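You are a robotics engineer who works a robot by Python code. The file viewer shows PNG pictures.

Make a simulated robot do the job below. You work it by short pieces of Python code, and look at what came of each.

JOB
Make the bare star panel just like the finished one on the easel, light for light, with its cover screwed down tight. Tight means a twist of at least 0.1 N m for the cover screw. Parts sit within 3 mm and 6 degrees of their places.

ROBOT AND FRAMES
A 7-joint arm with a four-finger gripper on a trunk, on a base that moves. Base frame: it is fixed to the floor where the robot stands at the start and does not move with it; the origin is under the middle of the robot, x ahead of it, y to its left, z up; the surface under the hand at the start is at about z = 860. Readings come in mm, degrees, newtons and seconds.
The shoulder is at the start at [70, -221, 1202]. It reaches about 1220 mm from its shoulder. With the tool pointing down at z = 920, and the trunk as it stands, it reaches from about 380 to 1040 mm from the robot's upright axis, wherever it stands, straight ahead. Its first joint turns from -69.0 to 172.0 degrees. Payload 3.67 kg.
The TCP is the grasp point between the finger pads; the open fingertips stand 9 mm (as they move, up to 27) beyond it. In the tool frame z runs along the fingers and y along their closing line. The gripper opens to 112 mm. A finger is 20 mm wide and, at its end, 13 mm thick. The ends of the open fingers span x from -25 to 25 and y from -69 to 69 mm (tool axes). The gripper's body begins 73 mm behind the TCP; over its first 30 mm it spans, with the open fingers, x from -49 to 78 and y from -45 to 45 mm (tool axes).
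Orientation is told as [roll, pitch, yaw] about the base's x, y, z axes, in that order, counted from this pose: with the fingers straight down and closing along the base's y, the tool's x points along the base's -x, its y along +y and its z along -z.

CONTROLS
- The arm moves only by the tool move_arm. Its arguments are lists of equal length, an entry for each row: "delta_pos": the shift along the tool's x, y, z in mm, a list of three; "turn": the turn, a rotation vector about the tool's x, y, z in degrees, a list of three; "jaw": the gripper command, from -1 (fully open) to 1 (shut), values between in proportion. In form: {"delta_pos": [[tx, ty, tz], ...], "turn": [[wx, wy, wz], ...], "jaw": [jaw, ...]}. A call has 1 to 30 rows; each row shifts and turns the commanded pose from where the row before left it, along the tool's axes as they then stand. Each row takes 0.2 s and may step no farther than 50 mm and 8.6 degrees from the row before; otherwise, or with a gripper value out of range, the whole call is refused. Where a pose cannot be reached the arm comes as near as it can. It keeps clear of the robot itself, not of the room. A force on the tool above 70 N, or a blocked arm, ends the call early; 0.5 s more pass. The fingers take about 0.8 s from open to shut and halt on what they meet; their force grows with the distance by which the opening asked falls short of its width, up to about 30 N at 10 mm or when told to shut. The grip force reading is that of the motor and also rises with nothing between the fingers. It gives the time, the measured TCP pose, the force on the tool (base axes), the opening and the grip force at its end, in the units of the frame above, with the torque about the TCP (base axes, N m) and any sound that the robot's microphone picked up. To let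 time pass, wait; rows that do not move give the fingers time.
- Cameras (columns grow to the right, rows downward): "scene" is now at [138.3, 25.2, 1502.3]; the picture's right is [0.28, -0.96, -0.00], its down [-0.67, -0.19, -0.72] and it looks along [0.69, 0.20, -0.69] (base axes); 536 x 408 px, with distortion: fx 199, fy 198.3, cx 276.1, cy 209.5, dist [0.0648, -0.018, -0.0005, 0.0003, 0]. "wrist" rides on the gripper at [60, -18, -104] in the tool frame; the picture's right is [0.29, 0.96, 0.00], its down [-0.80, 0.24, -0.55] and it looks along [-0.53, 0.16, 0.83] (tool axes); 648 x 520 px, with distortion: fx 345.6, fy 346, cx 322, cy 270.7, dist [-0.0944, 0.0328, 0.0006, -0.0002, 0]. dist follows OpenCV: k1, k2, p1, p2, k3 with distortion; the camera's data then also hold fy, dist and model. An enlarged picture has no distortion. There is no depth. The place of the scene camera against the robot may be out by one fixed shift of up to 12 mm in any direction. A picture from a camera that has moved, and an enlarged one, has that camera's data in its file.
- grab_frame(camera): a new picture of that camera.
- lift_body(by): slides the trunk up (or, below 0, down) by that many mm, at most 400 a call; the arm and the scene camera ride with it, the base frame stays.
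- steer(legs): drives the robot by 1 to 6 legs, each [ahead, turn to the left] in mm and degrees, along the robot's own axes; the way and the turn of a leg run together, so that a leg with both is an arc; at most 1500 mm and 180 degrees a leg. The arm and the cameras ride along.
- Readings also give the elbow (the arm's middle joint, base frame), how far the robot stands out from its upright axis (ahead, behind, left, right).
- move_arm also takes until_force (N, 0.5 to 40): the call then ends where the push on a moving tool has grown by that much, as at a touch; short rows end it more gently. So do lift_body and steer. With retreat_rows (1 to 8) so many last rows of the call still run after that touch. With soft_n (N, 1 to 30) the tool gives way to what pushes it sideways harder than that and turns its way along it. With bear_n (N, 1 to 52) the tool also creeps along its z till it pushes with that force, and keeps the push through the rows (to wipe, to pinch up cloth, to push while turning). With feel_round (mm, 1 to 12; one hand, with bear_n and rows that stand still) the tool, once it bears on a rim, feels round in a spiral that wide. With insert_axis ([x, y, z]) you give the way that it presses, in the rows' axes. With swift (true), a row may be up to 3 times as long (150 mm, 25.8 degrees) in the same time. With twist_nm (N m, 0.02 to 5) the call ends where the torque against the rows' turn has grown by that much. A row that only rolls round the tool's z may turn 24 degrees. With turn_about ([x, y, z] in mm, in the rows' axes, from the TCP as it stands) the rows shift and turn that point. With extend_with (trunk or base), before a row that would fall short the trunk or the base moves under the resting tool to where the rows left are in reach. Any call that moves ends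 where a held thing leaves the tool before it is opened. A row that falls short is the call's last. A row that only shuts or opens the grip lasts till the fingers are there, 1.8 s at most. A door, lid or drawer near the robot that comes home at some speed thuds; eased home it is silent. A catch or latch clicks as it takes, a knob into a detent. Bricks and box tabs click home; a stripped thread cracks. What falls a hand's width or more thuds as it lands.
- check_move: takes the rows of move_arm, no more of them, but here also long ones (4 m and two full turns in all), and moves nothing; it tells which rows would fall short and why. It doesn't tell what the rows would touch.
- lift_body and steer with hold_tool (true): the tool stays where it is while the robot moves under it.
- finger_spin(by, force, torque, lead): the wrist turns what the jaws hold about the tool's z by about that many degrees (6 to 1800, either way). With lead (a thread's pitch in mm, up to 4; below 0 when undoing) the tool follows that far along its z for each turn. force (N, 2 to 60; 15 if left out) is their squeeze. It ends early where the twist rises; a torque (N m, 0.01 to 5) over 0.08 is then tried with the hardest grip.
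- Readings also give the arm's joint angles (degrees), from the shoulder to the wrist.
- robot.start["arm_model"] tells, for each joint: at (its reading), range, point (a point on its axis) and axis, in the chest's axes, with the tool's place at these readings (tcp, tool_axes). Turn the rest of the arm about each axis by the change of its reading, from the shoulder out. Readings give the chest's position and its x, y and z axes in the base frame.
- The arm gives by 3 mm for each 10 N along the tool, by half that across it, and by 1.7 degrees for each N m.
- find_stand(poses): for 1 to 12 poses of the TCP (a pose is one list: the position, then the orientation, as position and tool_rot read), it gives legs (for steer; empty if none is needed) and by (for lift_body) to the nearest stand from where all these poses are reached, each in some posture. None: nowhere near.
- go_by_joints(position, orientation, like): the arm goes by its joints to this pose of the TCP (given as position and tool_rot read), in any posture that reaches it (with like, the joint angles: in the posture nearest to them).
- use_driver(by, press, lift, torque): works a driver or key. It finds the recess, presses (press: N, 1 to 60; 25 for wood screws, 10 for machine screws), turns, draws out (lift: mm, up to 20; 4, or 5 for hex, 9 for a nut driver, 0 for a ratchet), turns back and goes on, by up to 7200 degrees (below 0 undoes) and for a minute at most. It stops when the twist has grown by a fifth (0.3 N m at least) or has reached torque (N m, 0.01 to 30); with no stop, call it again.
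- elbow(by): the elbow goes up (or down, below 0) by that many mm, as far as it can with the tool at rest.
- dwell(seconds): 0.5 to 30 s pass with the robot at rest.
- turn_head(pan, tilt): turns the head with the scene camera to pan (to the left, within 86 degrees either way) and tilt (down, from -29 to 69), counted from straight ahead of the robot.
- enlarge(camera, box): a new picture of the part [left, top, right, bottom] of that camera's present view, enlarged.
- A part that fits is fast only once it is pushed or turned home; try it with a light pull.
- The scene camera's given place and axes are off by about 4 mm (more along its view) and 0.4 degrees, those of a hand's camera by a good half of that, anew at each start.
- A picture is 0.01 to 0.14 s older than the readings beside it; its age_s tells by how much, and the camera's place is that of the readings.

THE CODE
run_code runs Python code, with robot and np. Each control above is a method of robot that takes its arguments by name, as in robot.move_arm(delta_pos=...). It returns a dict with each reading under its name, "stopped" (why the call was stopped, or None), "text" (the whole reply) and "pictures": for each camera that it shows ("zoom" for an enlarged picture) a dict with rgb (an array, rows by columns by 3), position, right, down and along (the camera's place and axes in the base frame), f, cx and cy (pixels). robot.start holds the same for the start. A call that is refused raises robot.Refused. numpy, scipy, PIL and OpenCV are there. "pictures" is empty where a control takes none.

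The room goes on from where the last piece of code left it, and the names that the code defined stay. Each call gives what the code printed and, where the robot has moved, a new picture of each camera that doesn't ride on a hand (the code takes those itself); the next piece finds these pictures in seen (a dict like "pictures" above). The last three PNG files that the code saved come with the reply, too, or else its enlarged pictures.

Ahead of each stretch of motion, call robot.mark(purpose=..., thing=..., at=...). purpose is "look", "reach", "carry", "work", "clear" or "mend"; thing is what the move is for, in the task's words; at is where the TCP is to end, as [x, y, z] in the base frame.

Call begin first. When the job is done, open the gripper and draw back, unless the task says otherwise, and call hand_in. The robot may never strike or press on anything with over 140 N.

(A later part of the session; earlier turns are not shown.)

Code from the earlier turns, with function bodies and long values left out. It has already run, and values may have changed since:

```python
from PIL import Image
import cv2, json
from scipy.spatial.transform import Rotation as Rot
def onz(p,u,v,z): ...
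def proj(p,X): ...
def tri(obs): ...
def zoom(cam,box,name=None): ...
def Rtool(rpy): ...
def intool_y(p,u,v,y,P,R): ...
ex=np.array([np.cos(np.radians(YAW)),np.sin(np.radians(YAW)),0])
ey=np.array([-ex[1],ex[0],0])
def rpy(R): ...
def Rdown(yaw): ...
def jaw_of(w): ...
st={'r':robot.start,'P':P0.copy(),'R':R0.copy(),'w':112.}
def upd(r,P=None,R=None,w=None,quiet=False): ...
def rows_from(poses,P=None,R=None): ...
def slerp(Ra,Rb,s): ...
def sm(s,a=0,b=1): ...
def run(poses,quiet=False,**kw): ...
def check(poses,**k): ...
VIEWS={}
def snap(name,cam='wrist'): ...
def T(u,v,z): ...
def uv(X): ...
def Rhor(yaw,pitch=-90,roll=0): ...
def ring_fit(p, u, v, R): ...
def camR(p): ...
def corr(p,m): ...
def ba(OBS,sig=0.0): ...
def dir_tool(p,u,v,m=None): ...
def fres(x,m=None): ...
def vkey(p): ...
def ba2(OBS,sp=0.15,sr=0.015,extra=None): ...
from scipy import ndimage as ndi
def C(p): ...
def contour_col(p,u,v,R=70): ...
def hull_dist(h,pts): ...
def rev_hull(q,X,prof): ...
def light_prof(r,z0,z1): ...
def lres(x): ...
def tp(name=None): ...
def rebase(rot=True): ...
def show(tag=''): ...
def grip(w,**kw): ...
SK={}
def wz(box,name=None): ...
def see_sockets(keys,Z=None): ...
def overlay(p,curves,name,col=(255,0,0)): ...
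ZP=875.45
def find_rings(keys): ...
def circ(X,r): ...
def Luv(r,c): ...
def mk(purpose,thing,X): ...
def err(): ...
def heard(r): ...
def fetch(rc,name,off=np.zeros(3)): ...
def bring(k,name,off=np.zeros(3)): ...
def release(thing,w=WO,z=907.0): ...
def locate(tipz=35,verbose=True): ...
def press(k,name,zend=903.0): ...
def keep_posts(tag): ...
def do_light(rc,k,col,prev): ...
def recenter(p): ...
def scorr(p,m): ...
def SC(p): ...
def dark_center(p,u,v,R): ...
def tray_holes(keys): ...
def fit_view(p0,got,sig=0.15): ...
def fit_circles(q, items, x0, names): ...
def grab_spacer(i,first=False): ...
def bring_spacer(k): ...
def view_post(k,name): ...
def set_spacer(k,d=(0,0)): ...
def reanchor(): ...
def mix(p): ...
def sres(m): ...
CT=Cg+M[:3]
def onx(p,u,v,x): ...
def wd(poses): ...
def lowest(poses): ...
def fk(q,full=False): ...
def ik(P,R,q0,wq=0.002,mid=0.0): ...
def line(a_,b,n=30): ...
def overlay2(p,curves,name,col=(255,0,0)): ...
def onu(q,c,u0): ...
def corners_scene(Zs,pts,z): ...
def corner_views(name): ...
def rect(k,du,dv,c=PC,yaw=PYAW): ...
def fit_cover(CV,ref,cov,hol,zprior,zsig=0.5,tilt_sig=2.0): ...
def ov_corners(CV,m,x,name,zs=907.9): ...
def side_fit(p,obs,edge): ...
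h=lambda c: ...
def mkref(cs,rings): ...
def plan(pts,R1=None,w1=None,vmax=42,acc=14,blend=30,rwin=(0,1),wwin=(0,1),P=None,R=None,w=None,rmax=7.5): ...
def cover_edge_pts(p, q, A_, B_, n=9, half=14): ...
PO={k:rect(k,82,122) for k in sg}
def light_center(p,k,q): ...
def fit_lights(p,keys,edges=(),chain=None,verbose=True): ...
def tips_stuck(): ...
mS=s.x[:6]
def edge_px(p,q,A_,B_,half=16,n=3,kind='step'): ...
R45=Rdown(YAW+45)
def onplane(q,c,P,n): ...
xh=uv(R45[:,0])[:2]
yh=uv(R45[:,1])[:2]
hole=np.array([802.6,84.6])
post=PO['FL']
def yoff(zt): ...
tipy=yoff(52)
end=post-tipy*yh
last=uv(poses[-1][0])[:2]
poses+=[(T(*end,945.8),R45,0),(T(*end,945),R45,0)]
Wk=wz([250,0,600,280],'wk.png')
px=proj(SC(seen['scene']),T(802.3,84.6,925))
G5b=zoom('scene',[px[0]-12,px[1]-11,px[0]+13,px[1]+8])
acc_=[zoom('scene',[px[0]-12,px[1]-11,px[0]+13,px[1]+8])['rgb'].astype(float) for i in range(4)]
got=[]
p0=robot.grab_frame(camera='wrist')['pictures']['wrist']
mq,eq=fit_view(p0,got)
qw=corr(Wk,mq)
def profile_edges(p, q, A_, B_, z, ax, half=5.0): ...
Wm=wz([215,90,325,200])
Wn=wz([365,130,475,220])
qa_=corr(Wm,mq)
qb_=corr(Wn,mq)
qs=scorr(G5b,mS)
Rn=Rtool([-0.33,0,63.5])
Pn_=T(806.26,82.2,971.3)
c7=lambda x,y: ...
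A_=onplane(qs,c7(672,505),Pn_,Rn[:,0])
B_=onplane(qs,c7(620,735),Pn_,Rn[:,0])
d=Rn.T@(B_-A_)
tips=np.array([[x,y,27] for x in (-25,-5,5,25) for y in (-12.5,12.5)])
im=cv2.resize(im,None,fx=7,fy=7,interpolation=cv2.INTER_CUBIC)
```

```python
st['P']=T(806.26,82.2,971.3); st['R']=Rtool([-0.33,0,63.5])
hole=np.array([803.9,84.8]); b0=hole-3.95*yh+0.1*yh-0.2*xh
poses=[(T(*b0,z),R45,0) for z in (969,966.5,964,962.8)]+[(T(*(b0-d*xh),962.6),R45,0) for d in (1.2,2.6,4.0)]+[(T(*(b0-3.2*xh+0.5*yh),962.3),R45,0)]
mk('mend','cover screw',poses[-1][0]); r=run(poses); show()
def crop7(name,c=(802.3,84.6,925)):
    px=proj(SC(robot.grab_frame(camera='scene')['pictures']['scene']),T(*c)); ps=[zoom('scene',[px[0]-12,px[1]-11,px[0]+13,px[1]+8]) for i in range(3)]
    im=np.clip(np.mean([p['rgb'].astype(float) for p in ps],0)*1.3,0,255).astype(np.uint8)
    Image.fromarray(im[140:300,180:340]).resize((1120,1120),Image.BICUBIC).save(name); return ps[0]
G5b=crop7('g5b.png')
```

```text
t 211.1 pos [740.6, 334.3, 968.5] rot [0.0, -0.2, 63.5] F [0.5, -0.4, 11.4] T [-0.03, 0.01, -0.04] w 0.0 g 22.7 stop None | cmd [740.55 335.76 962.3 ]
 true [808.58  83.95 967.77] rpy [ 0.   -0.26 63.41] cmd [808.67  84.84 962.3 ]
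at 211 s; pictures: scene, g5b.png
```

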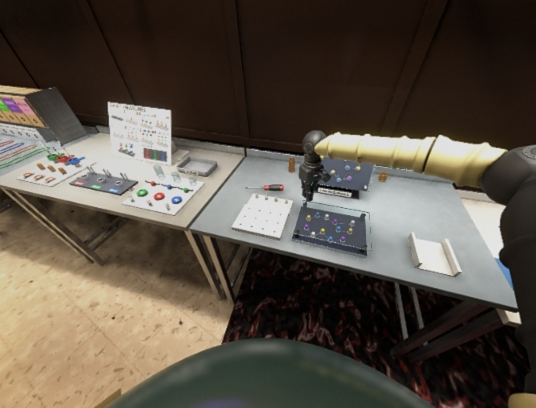

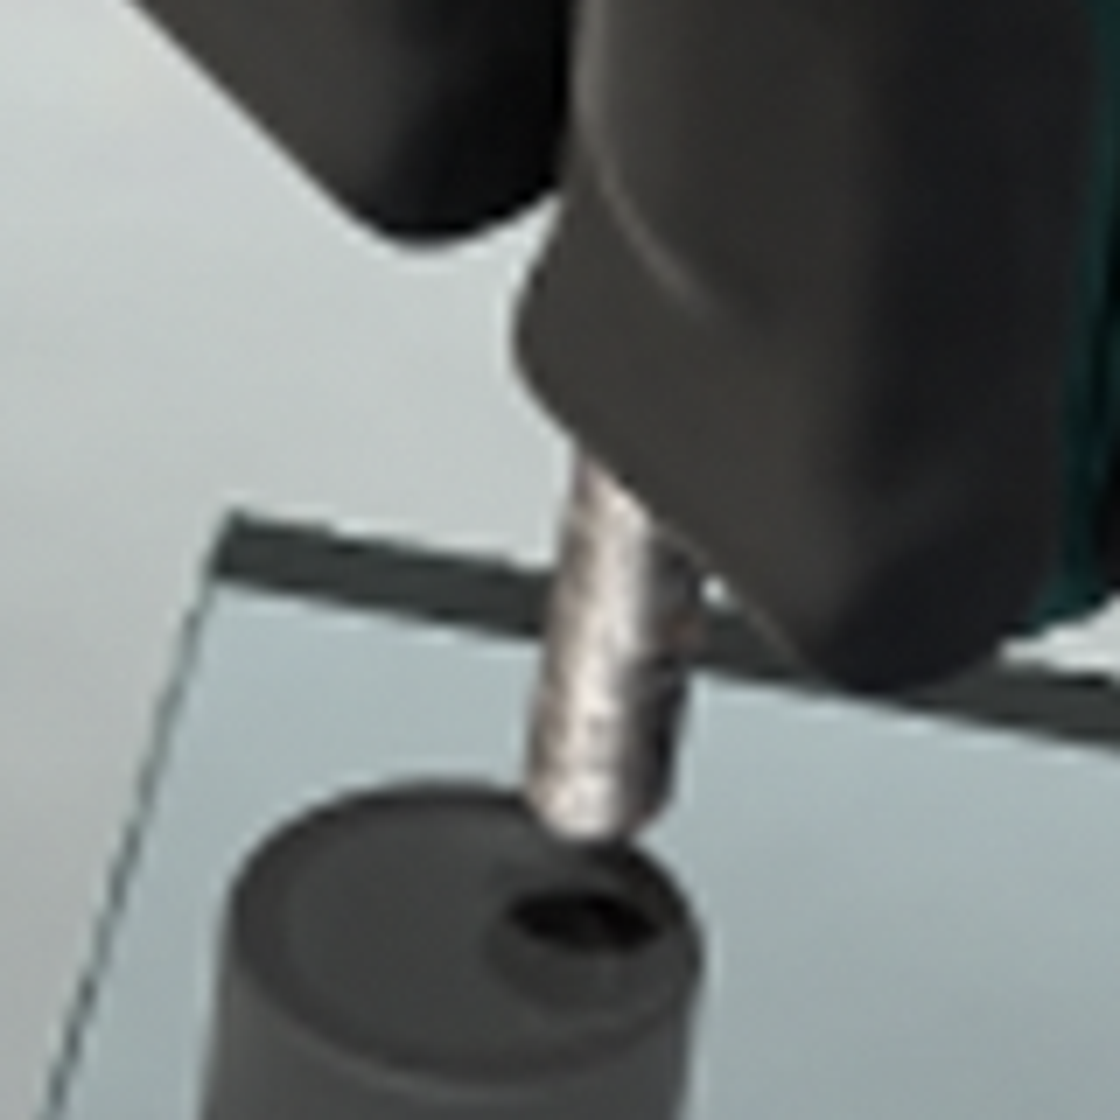

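```python
qs=scorr(G5b,mS)
cor_=uv(onz(qs,*c7(232,513),913.5)); lens=uv(onz(qs,*c7(580,920),911.5)); print('corner',cor_,'hole',lens)
for c in [(595,790),(592,805),(590,820)]: print('tip',uv(onz(qs,*c7(*c),913.5)))
im=np.clip(G5b['rgb']*1.3,0,255).astype(np.uint8)[140:300,180:340]; im=cv2.resize(im,None,fx=7,fy=7,interpolation=cv2.INTER_CUBIC)
def pl(cs,col):
    for c in cs: cv2.polylines(im,[np.round(((proj(qs,c)-[180,140]+.5)*7-.5)*16).astype(np.int32)],True,col,1,cv2.LINE_AA,4)
pl([circ(T(lens[0],lens[1],z),4) for z in (909.5,913.5)],(255,0,0))
tip_=uv(onz(qs,*c7(592,808),913.5)); pl([circ(T(tip_[0],tip_[1],913.5),2.2),circ(T(tip_[0],tip_[1],914.7),2.9)],(0,255,0))
pl([circ(T(804.2,89.5,909.5),r_) for r_ in (9.45,7,6)],(0,200,255))
Image.fromarray(im).save('g5b.png')
got=[]; p0=robot.grab_frame(camera='wrist')['pictures']['wrist']
def tray_pts(keys):
    p0=robot.grab_frame(camera='wrist')['pictures']['wrist']; got=[]
    for k in keys:
        X=T(*Luv(*k),877.1); c=proj(C(p0),X); l=int(np.clip(c[0]-40,0,560)); t=int(np.clip(c[1]-32,0,434)); p=wz([l,t,l+80,t+64]); c=proj(C(p),X); got.append((p,X,np.array(dark_center(p,*c,70))))
    return p0,got
keep=st['P'].copy(); st['P']=keep+[0,0,5]
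mq,eq=fit_view(*tray_pts([(2,3),(1,3),(0,3),(2,2),(1,2),(0,2)])); print('hand',uv(st['P']+eq)); st['P']=keep
```

```text
corner [821.78 102.63 913.5 ] hole [803.75  85.1  911.5 ]
tip [809.28  85.7  913.5 ]
tip [808.36  85.65 913.5 ]
tip [807.45  85.57 913.5 ]
  n 6 read-chain [ 0.01 -0.77  0.47] seen-chain [ 0.21 -0.97  1.38] rms 1.27
hand [808.88  83.87 968.68]
at 211 s; pictures: g5b.png
```

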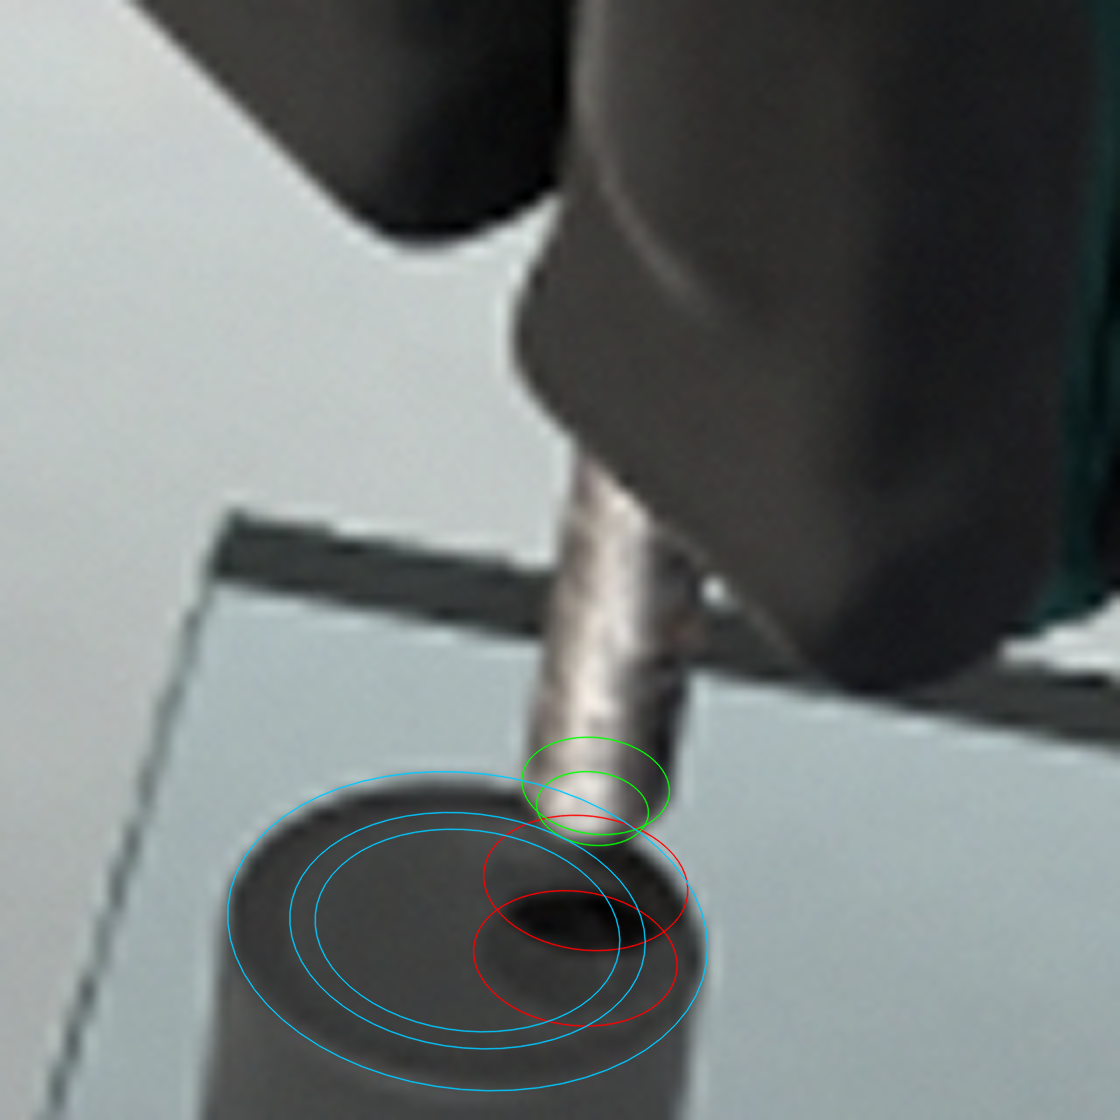

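```python
P_=st['P'].copy()
mk('mend','cover screw',P_+T(-4.4,0,7.5))
r=run([(P_+T(0,-0.4,4),R45,0),(P_+T(-0.3,-0.6,7),R45,0),(P_+T(-2.5,-0.7,7.6),R45,0),(P_+T(-4.3,-0.7,7.4),R45,0)]); show()
G5b=crop7('g5b.png'); qs=scorr(G5b,mS)
mq,eq=fit_view(*tray_pts([(2,3),(1,3),(0,3),(2,2),(1,2),(0,2)])); print('hand',uv(st['P']+eq))
```

```text
t 212.2 pos [735.8, 331.8, 970.7] rot [0.0, -0.2, 63.5] F [0.1, 0.7, 0.0] T [-0.01, 0.02, -0.04] w 0.0 g 22.5 stop None | cmd [736.69 333.73 969.7 ]
 true [803.87  83.63 968.95] rpy [ 0.07 -0.21 63.52] cmd [804.37  84.14 969.7 ]
  n 6 read-chain [-0.45 -0.39 -0.75] seen-chain [-0.29 -0.45  0.2 ] rms 0.47
hand [804.08  83.68 969.9 ]
at 212 s; pictures: scene, g5b.png
```

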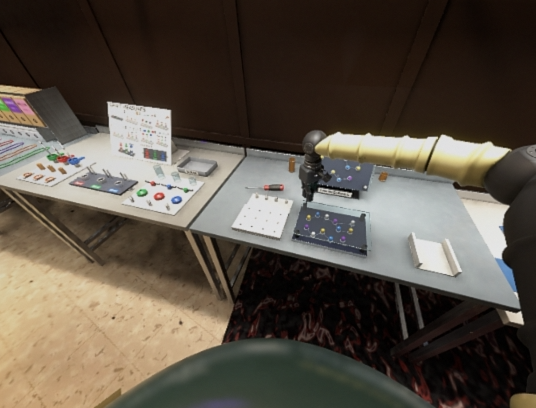

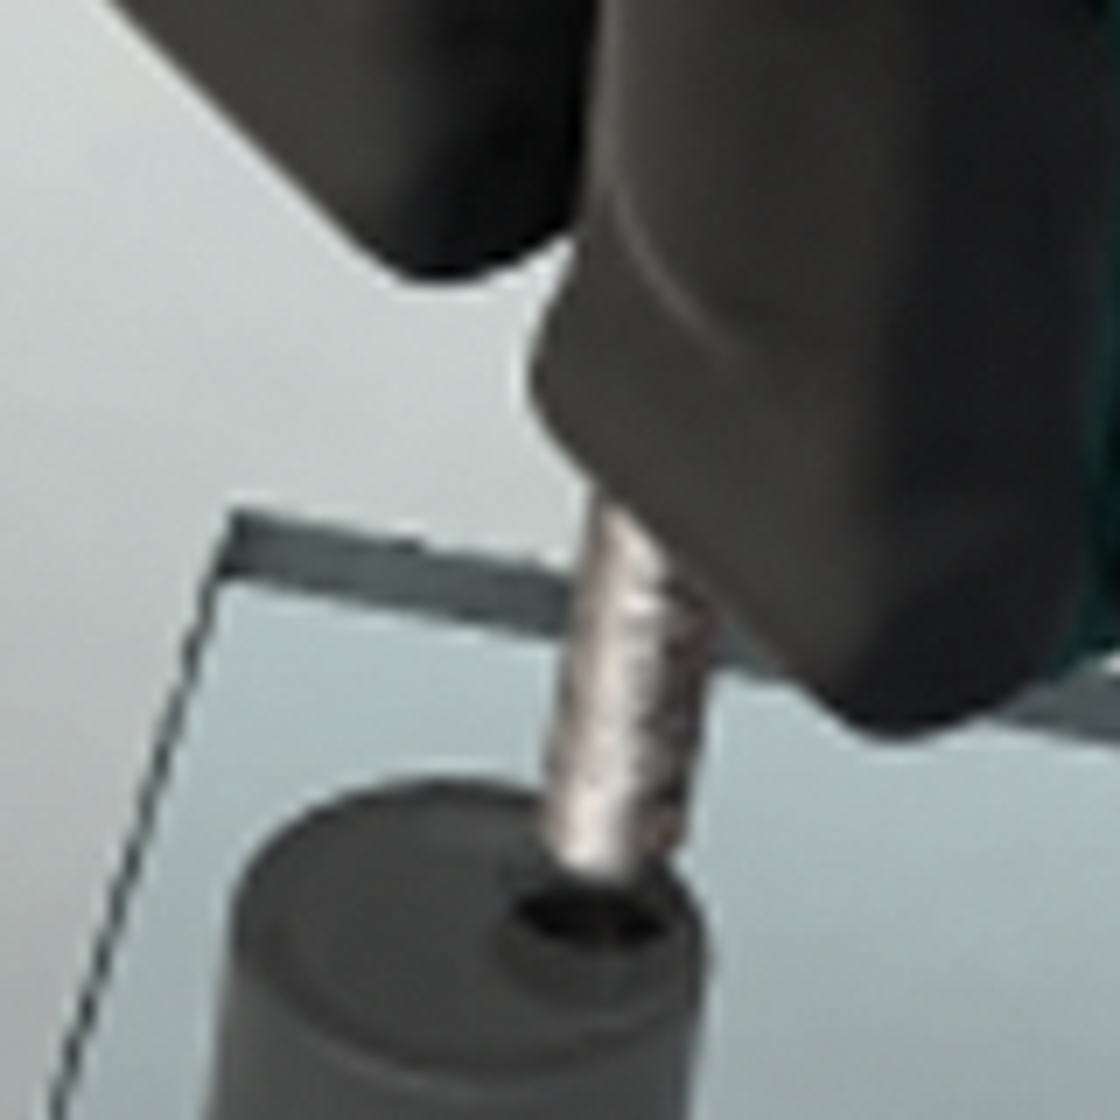

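```python
st['P']=st['P']+eq; b=uv(st['P'])[:2]+[-0.2,0.5]
poses=[(T(*b,968.5),R45,0),(T(*b,966.8),R45,0),(T(*b,965.6),R45,0),(T(*(b+[0,1.3]),965.2),R45,0),(T(*(b+[0,2.6]),965.0),R45,0),(T(*(b+[0,3.2]),964.3),R45,0),(T(*(b+[0,3.2]),962),R45,0),(T(*(b+[0,3.2]),959),R45,0)]
r=run(poses); show()
G5b=crop7('g5b.png'); qs=scorr(G5b,mS)
```

```text
t 214.3 pos [736.0, 335.8, 959.4] rot [0.0, -0.2, 63.5] F [-0.1, 0.2, 0.3] T [0.0, 0.01, 0.0] w 0.0 g 22.8 stop None | cmd [735.2  336.66 959.  ]
 true [803.23  86.81 959.93] rpy [ 0.07 -0.29 63.5 ] cmd [803.88  87.38 959.  ]
at 214 s; pictures: scene, g5b.png
```

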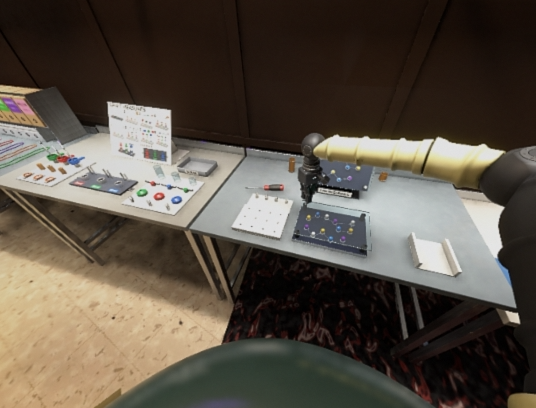

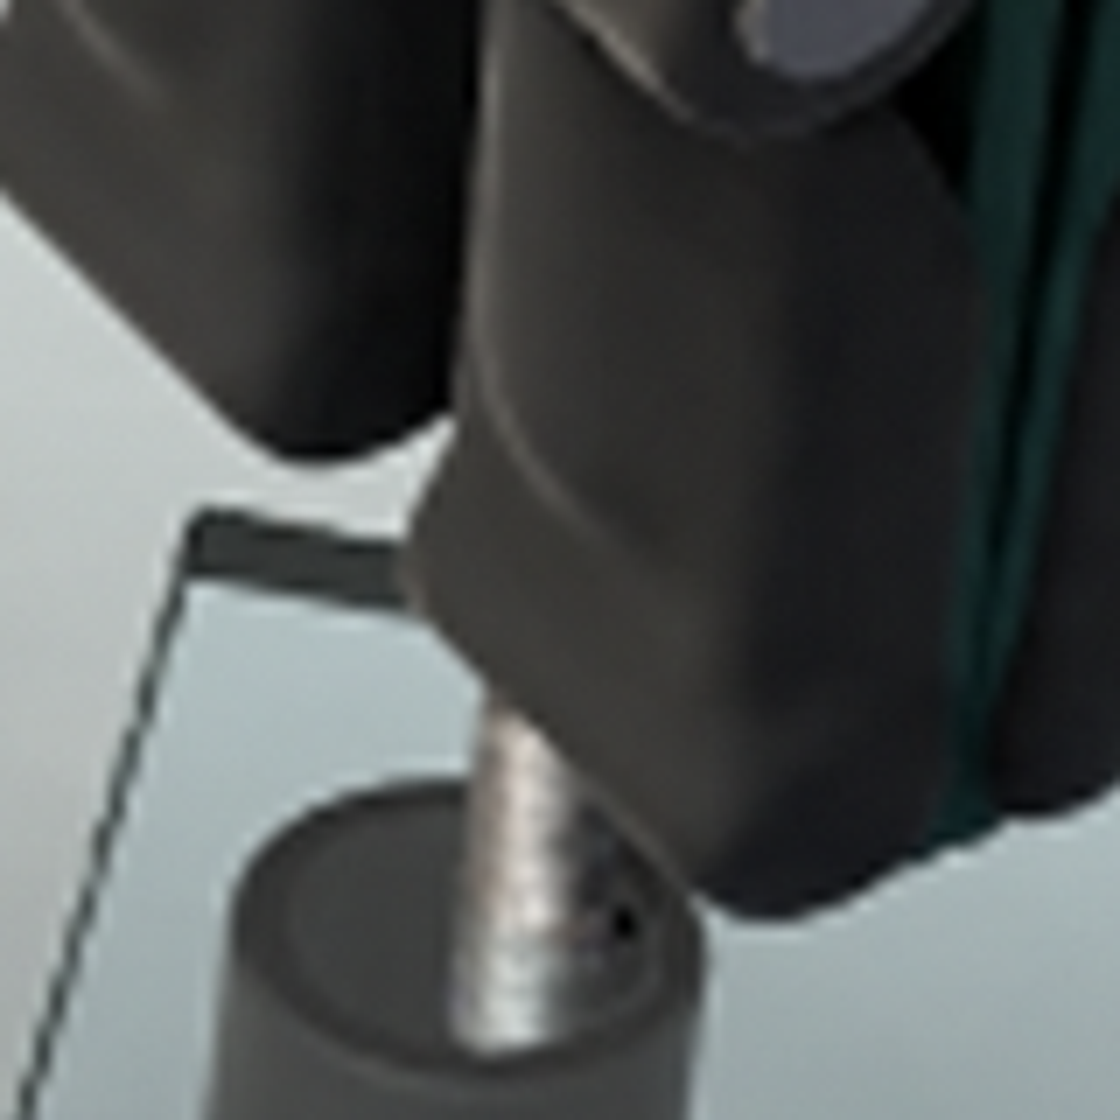

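```python
post=PO['FL']+[0,0.3]
poses=[(T(804.0,88.0,955),R45,0),(T(804.0,89.0,951.5),R45,0),(T(804.0,90.2,949.5),R45,0),(T(804.0,90.8,949.2),R45,0),(T(*post,948.6),R45,0),(T(*post,947.3),R45,0)]
mk('carry','cover screw',T(*post,945)); r=run(poses); show()
r=robot.move_arm(delta_pos=[[0,0,0]]*4,turn=[[0,0,0]]*4,jaw=[1]*4,bear_n=4); upd(r); print(r['text']); reanchor()
mq,eq=fit_view(*tray_pts([(2,3),(1,3),(0,3),(2,2),(1,2),(0,2)])); print('hand',uv(st['P']+eq))
CV=corner_views('o.png'); Image.open('o.png').resize((1608,1224),Image.BICUBIC).point(lambda v:min(255,int(v*1.4))).save('o.png')
```

```text
t 215.8 pos [734.5, 338.4, 948.7] rot [0.1, -0.2, 63.5] F [-1.0, -0.9, 0.6] T [-0.06, 0.02, 0.0] w 0.0 g 23.2 stop None | cmd [734.65 338.65 947.3 ]
 true [804.84  88.76 948.12] rpy [ 0.1  -0.18 63.54] cmd [803.99  89.44 947.3 ]
t 216.8 pos [736.0, 337.5, 947.7] rot [0.1, -0.3, 63.5] F [-0.9, 0.8, 4.8] T [-0.01, 0.0, -0.01] w 0.0 g 23.0 stop None | cmd [736.  337.5 947.7]
time_s: 216.8
position: [736.0, 337.5, 947.7]
tool_rot: [0.1, -0.3, 63.5]
wrist_force: [-0.9, 0.8, 4.8]
mean force: [-0.58, 0.11, 3.17]
torque: [-0.01, 0.0, -0.01]
gripper_width: 0.0
grasp_force: 23.0
joint angles: [97.3, 15.2, 74.4, 83.0, 98.8, 77.1, -159.2]
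elbow: [648.1, -127.3, 1264.8]
joints allow a turn about the tool's z of: [360.0, -10.0]
trunk travel left (down, up): [-657.0, 183.0]
robot x, y, heading: [2.1, -1.9, 18.2]
stands out: [860.0, 280.0, 300.0, 412.0]
chest position: [0.6, 0.1, 1212.6]
chest axes: [[0.95, 0.3124, 0.0001], [-0.3124, 0.95, 0.0002], [0.0, -0.0003, 1.0]]
head pan, tilt: [16.1, 43.9]
Traceback (most recent call last):
  File "code102", line 6, in <module>
    mq,eq=fit_view(*tray_pts([(2,3),(1,3),(0,3),(2,2),(1,2),(0,2)])); print('hand',uv(st['P']+eq))
                    ~~~~~~~~^^^^^^^^^^^^^^^^^^^^^^^^^^^^^^^^^^^^^^^
  File "code99", line 16, in tray_pts
    X=T(*Luv(*k),877.1); c=proj(C(p0),X); l=int(np.clip(c[0]-40,0,560)); t=int(np.clip(c[1]-32,0,434)); p=wz([l,t,l+80,t+64]); c=proj(C(p),X); got.append((p,X,np.array(dark_center(p,*c,70))))
                                                                                                                                                                        ~~~~~~~~~~~^^^^^^^^^
  File "code32", line 5, in dark_center
    w=g[max(v0-R,0):v0+R+1,max(u0-R,0):u0+R+1]; th=(np.percentile(w,90)+np.percentile(w,3))/2+20
                                                    ~~~~~~~~~~~~~^^^^^^
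IndexError: index -1 is out of bounds for axis 0 with size 0
at 217 s; pictures: scene, 688_zoom.png, 689_zoom.png, 690_zoom.png
```

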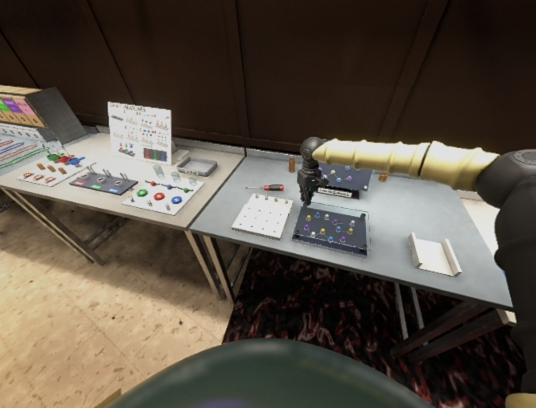

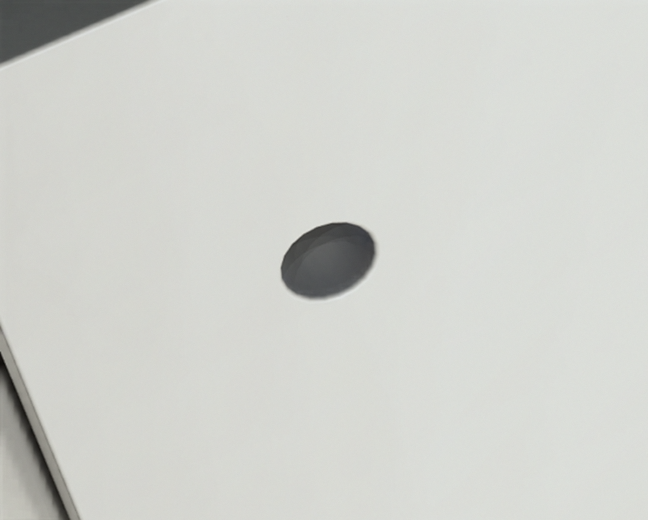

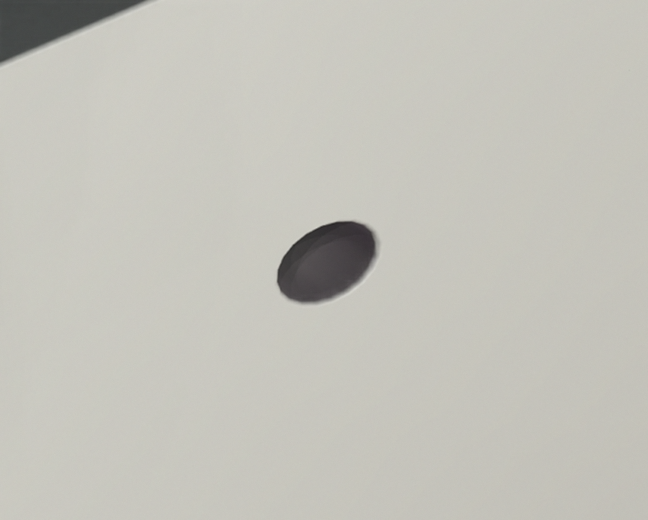

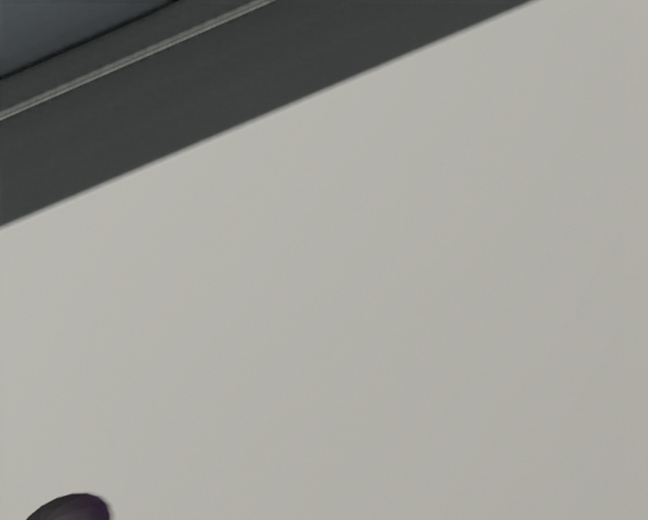

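```python
def tray_pts(keys=None):
    p0=robot.grab_frame(camera='wrist')['pictures']['wrist']; got=[]
    for k in keys or [(r_,c_) for c_ in (3,2,1) for r_ in (2,1,0)]:
        X=T(*Luv(*k),877.1)
        if (X-p0['position'])@p0['along']<40: continue
        c=proj(C(p0),X)
        if not(20<c[0]<628 and 15<c[1]<350) or (190<c[0]<470 and c[1]>150) or (c[0]<230 and c[1]>300): continue
        l=int(np.clip(c[0]-40,0,568)); t=int(np.clip(c[1]-32,0,434)); p=wz([l,t,l+80,t+64]); c=proj(C(p),X)
        cc=np.array(dark_center(p,*c,70))
        if np.linalg.norm(cc-c)<40: got.append((p,X,cc))
    return p0,got
mq,eq=fit_view(*tray_pts()); print('hand',uv(st['P']+eq)); Href=st['P']+eq
CV=corner_views('o.png'); Image.open('o.png').resize((1608,1224),Image.BICUBIC).point(lambda v:min(255,int(v*1.4))).save('o.png')
```

```text
n 5 read-chain [-0.63  0.82 -0.96] seen-chain [-0.22  0.71 -0.39] rms 0.52
hand [804.06  89.44 946.35]
at 217 s; pictures: o.png
```

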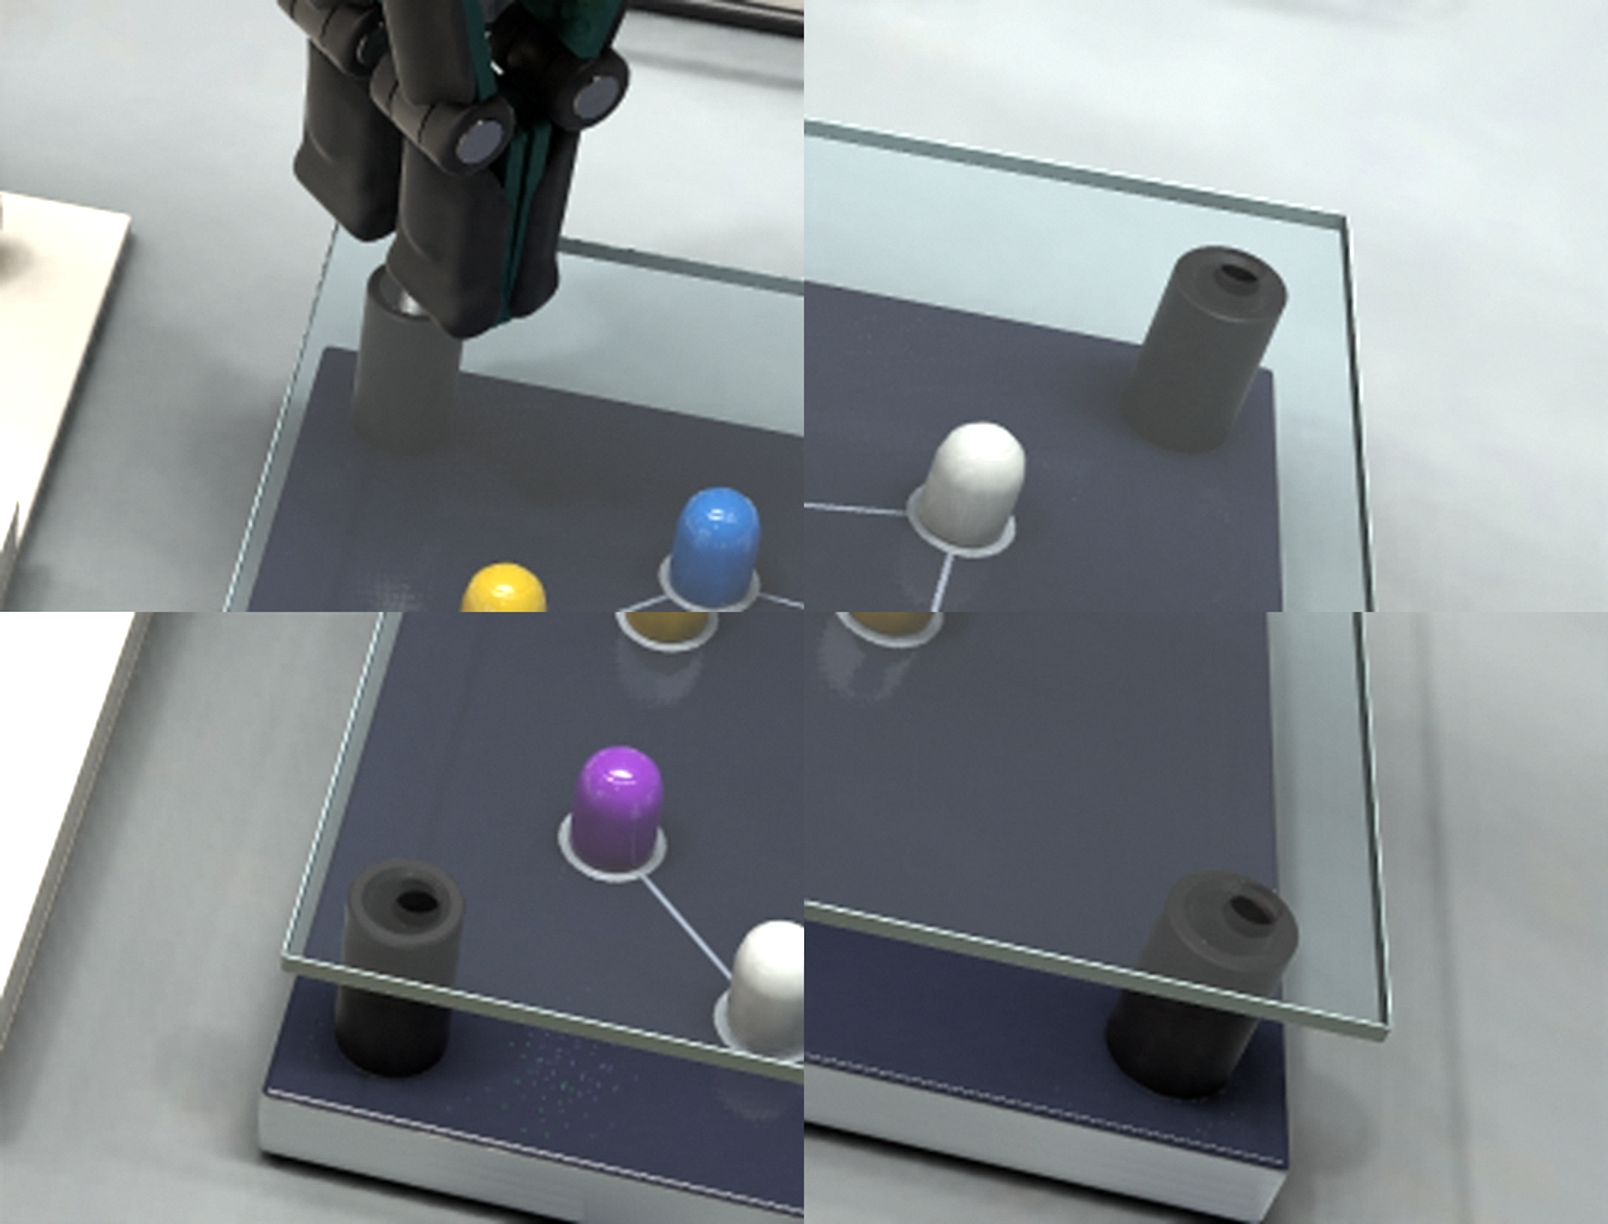

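```python
st['P']=Href.copy()
mk('work','cover screw',Href-[0,0,1])
r=robot.move_arm(delta_pos=[[0,0,0]]*17,turn=[[0,0,12]]+[[0,0,22]]*15+[[0,0,12]],jaw=[1]*17,bear_n=4); upd(r); print(r['text']); reanchor()
mq,eq=fit_view(*tray_pts()); print('hand',uv(st['P']+eq)); Href=st['P']+eq
G5b=crop7('g5b.png')
```

```text
t 222.0 pos [735.5, 337.2, 946.5] rot [-0.1, -0.1, 69.4] F [1.4, -1.0, 4.3] T [0.0, -0.08, -0.03] w 0.0 g 22.3 stop None | cmd [735.5 337.2 946.5]
time_s: 222.0
position: [735.5, 337.2, 946.5]
tool_rot: [-0.1, -0.1, 69.4]
wrist_force: [1.4, -1.0, 4.3]
torque: [0.0, -0.08, -0.03]
gripper_width: 0.0
grasp_force: 22.3
joint angles: [122.6, -4.3, 31.6, 83.0, 146.8, 47.9, 173.9]
elbow: [550.1, 7.9, 1460.6]
joints allow a turn about the tool's z of: [10.0, -360.0]
trunk travel left (down, up): [-657.0, 183.0]
robot x, y, heading: [2.1, -1.9, 18.2]
stands out: [873.0, 280.0, 300.0, 300.0]
chest position: [-0.7, 2.3, 1212.7]
chest axes: [[0.9502, 0.3117, 0.0004], [-0.3117, 0.9502, -0.0017], [-0.0009, 0.0015, 1.0]]
head pan, tilt: [16.1, 43.9]
  n 5 read-chain [-0.38  0.12 -0.46] seen-chain [ 0.36  0.9  -0.57] rms 0.68
hand [804.31  88.82 945.47]
at 222 s; pictures: scene, g5b.png
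```

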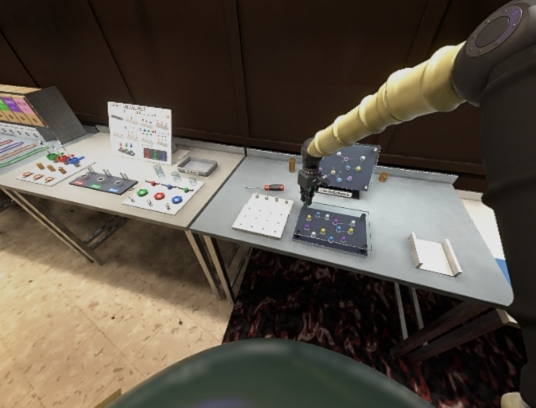

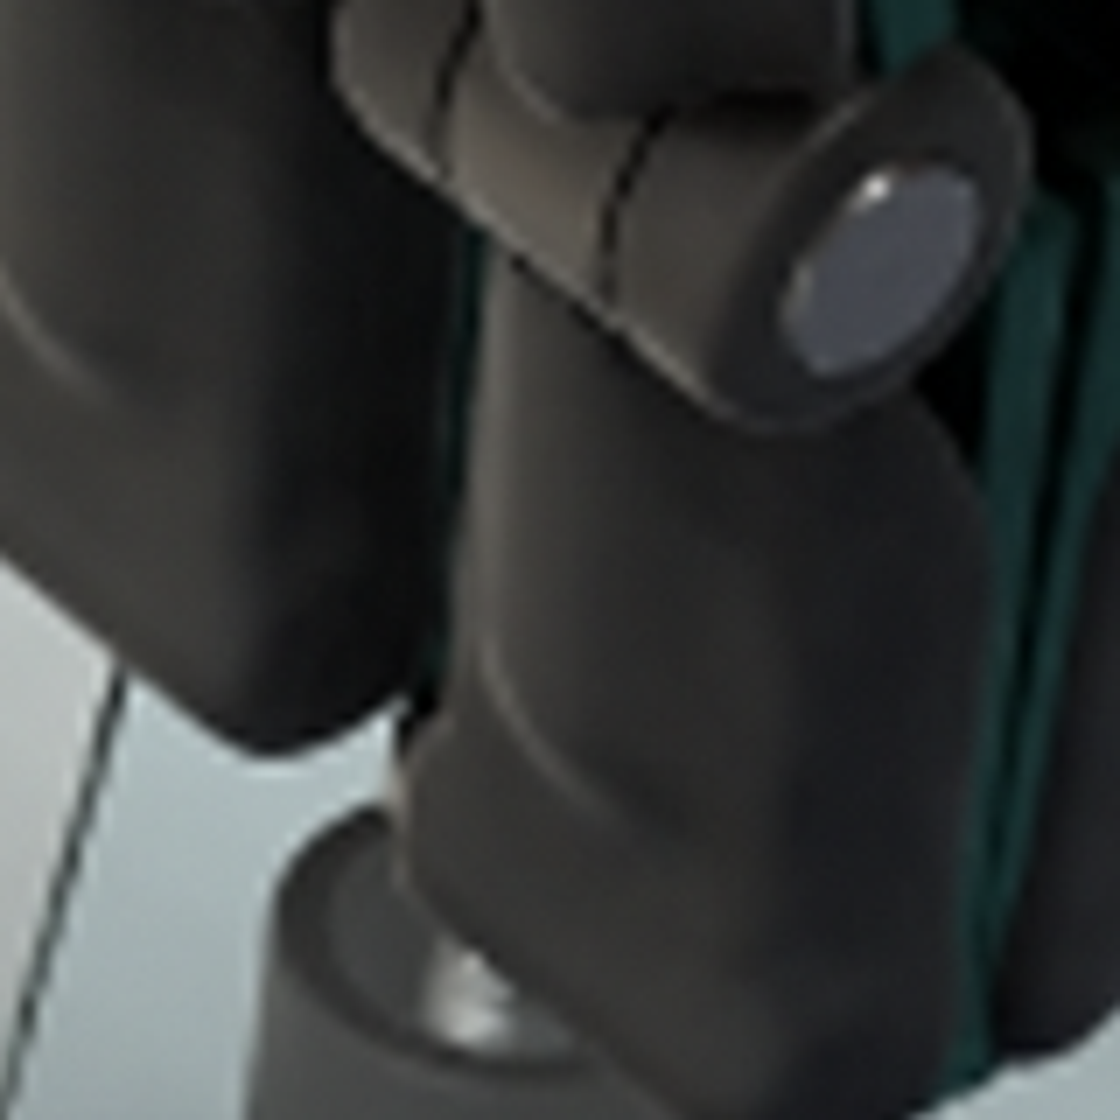

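```python
st['P']=Href-[0,0,1.8]; st['R']=Rtool([-0.1,-0.1,69.4]); P_=st['P'].copy(); R_=st['R'].copy()
r=run([(P_+[0,0,2],R_,0),(P_+[0,0,4],R_,0),(P_+[0,0,4],R_,0),(P_+[0,0,4],R_,0)]); print(r.get('mean force'),heard(r))
mq,eq=fit_view(*tray_pts()); print('hand',uv(st['P']+eq))
```

```text
t 222.9 pos [735.6, 337.2, 946.5] rot [0.0, -0.2, 69.3] F [2.0, 0.5, -6.7] T [0.08, -0.04, 0.03] w 0.0 g 22.7 stop None | cmd [735.16 338.16 947.67]
[2.38, 0.82, -6.42] []
  n 5 read-chain [ 0.25 -0.23 -2.46] seen-chain [-0.02  0.2  -2.35] rms 0.84
hand [804.29  89.02 945.33]
at 223 s; pictures: scene, 720_zoom.png, 721_zoom.png, 722_zoom.png
```

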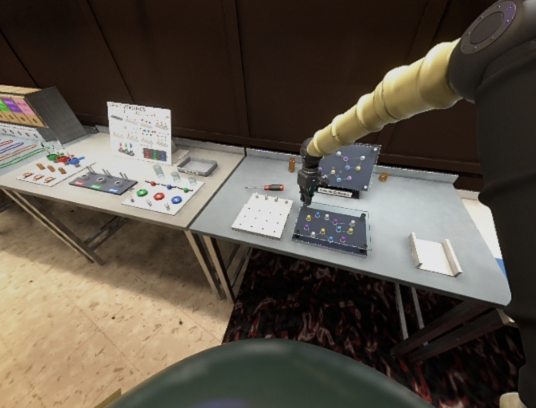

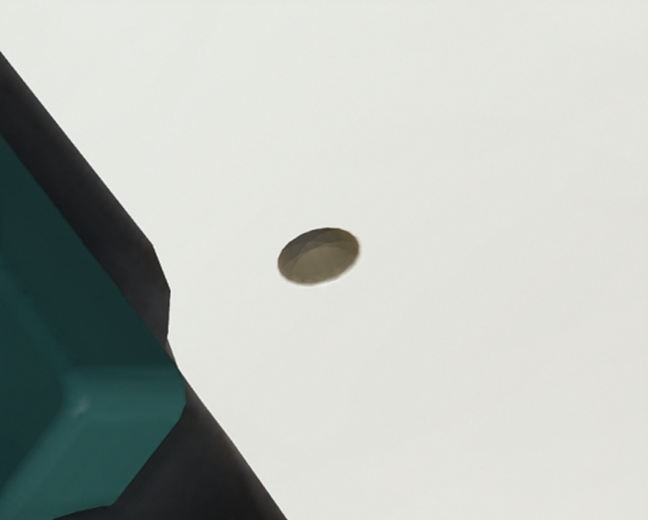

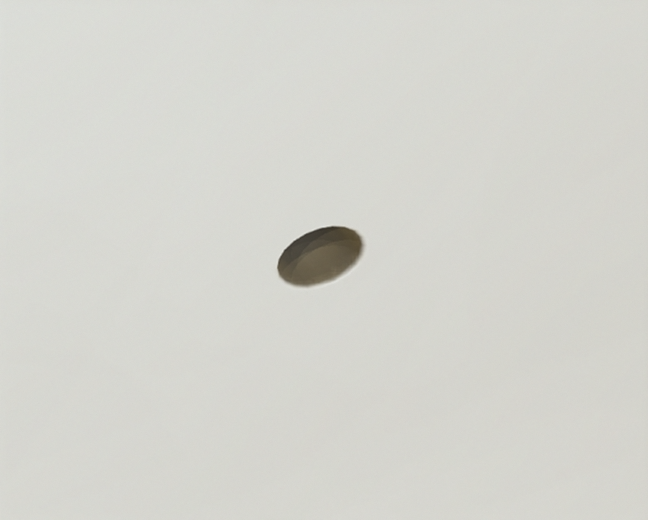

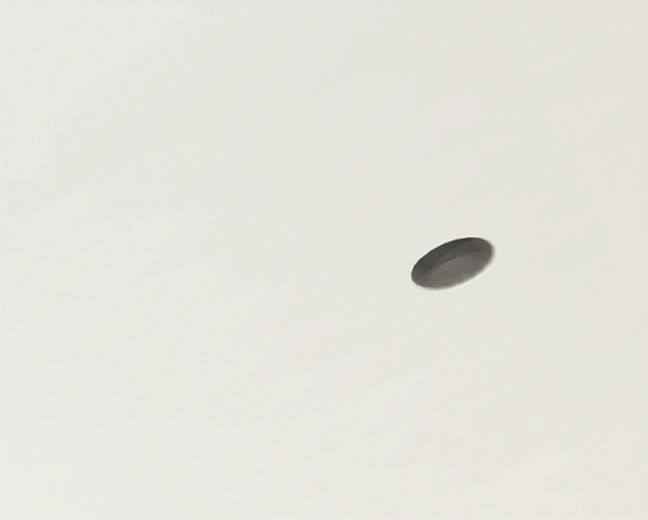

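```python
mk('work','cover screw',st['P'])
r=run([(st['P']+[0,0,0.5],st['R'],20)]); s_=tips_stuck(); print(s_,heard(r))
Vs=wz([270,150,390,290],'vs.png')
```

```text
t 224.3 pos [734.9, 337.6, 951.0] rot [0.1, -0.2, 69.3] F [0.5, 0.8, -1.2] T [0.0, 0.01, -0.02] w 19.9 g 0.2 stop None | cmd [735.16 338.16 948.17]
0.0 []
at 224 s; pictures: scene, vs.png
```

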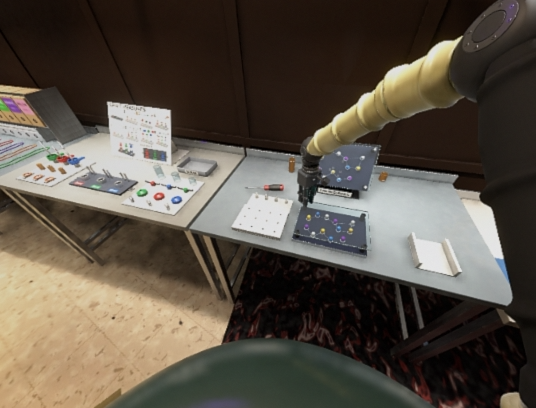

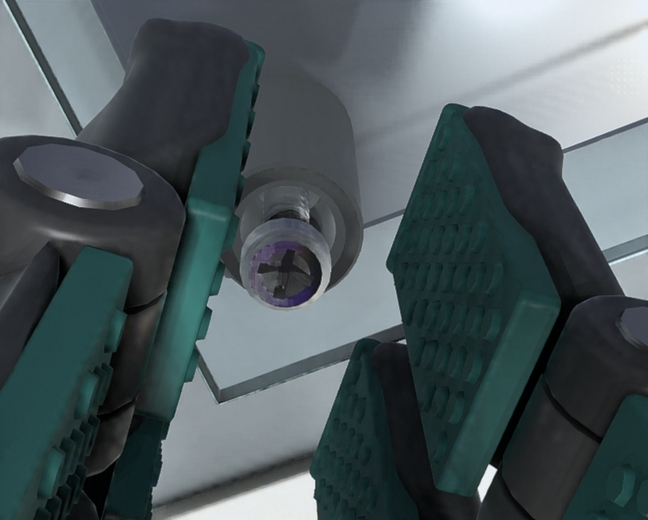

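```python
reanchor(); mq,eq=fit_view(*tray_pts()); st['P']=st['P']+eq; print('hand',uv(st['P']),rpy(st['R']))
q=corr(Vs,mq)
print('head top on the axis plane',onplane(q,(285,274),T(*PO['FL'],0),st['R'][:,0]).round(2),uv(onplane(q,(285,274),T(*PO['FL'],0),st['R'][:,0])))
print('cover corner',uv(onz(q,219,403,913.5)))
def yaw_of(R): return rpy(R)[2]
def j7(): return st['r']['joint angles'][6]
OFFX=15.0
def pad_pose(g,z,R): return T(*g,z)-R[:,0]*OFFX
def spin_rows(total,step=23.0,ramp=True):
    n=int(np.ceil(abs(total)/step+(0.9 if ramp else 0))); w_=np.ones(n)
    if ramp: w_[0]=w_[-1]=0.55
    return w_/w_.sum()*total
def orbit(total,w,dz=0.0,quiet=False,step=23.0,**kw):
    a_=spin_rows(total,step); P_=st['P']+st['R'][:,0]*OFFX
    r=robot.move_arm(delta_pos=[[0,0,float(dz*x/total)] for x in a_],turn=[[0,0,float(x)] for x in a_],jaw=[jaw_of(w)]*len(a_),turn_about=[OFFX,0,0],**kw)
    Rn=st['R']@Rot.from_euler('z',total,degrees=True).as_matrix()
    upd(r,P_+st['R'][:,2]*dz-Rn[:,0]*OFFX,Rn,w,quiet=quiet); return r
ZT=941.8
y0=yaw_of(st['R']); g=PO['FL']+[0.1,0.1]; P_=st['P'].copy(); R_=st['R'].copy()
poses=[]
for f,dy in ((0.2,4),(0.55,12),(0.85,20),(1,28)):
    R1=slerp(R_,Rdown(y0+28),dy/28); poses.append((P_*(1-f)+T(*g,ZT)*f-R1[:,0]*OFFX*f,R1,20))
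mk('work','cover screw',poses[-1][0]); r=run(poses)
try:
    r=orbit(-272,20); print(r['joint angles'])
except robot.Refused as e: print('refused',e)
show(); tp('w26'); Vs=wz([270,130,390,270],'vs.png')
```

```text
n 6 read-chain [-0.03 -0.02 -1.56] seen-chain [-0.18  1.03 -1.06] rms 4.51
hand [803.69  89.37 948.38] [ 0.13 -0.2  69.35]
head top on the axis plane [734.61 334.87 927.45] [802.76  85.87 927.45]
cover corner [820.5  106.09 913.5 ]
t 225.5 pos [732.2, 352.3, 942.7] rot [0.0, 0.3, 97.3] F [-0.6, 0.0, 1.6] T [-0.02, -0.04, 0.05] w 19.9 g 0.2 stop None | cmd [732.89 353.37 941.8 ]
refused row 1 steps farther than a row can; nothing moved
 true [807.1  102.27 943.03] rpy [ 0.    0.25 97.67] cmd [806.96 103.96 941.8 ]
at 225 s; pictures: scene, w26.png, vs.png
```

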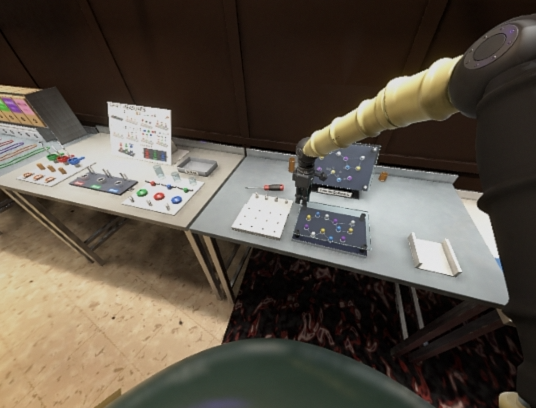

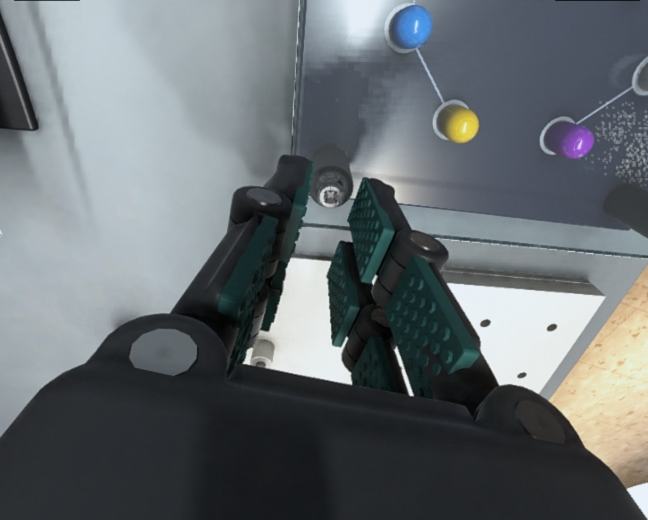

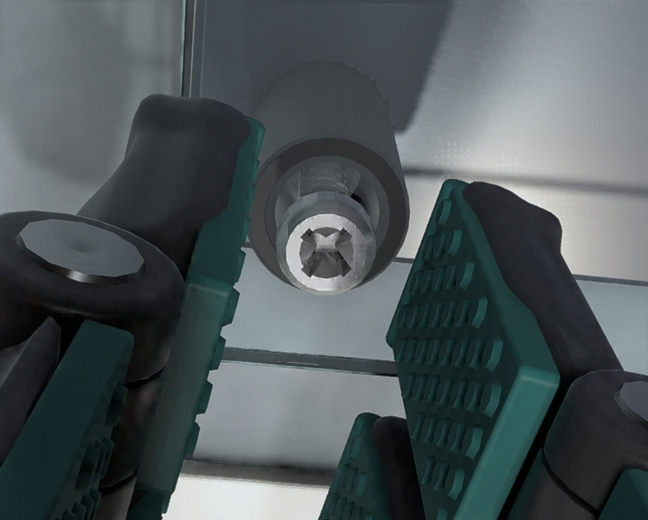

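```python
print('head in tool',onx(Vs,325,254,15),[CT+dir_tool(Vs,325,254)*(z-CT[2])/dir_tool(Vs,325,254)[2] for z in (20,21,22)])
r=orbit(-272,20,swift=True); print(r['joint angles'],[l for l in r['text'].split('\n') if 'allow' in l])
show(); tp('w27'); Vs=wz([270,130,390,270],'vs.png')
```

```text
head in tool [15.   -0.55 21.51] [array([15.56, -0.76, 20.  ]), array([15.19, -0.62, 21.  ]), array([14.82, -0.48, 22.  ])]
t 228.5 pos [749.3, 339.3, 942.3] rot [-0.2, 0.1, 9.5] F [1.3, 1.0, 3.7] T [0.04, -0.03, 0.0] w 19.9 g 0.1 stop None | cmd [749.61 340.93 941.8 ]
[100.5, 13.2, 68.5, 80.3, 103.9, 73.4, -108.2] ["joints allow a turn about the tool's z of: [310.0, -60.0]"]
 true [818.3   84.73 942.15] rpy [-0.06  0.03  9.58] cmd [818.9   86.88 941.8 ]
at 228 s; pictures: scene, w27.png, vs.png
```

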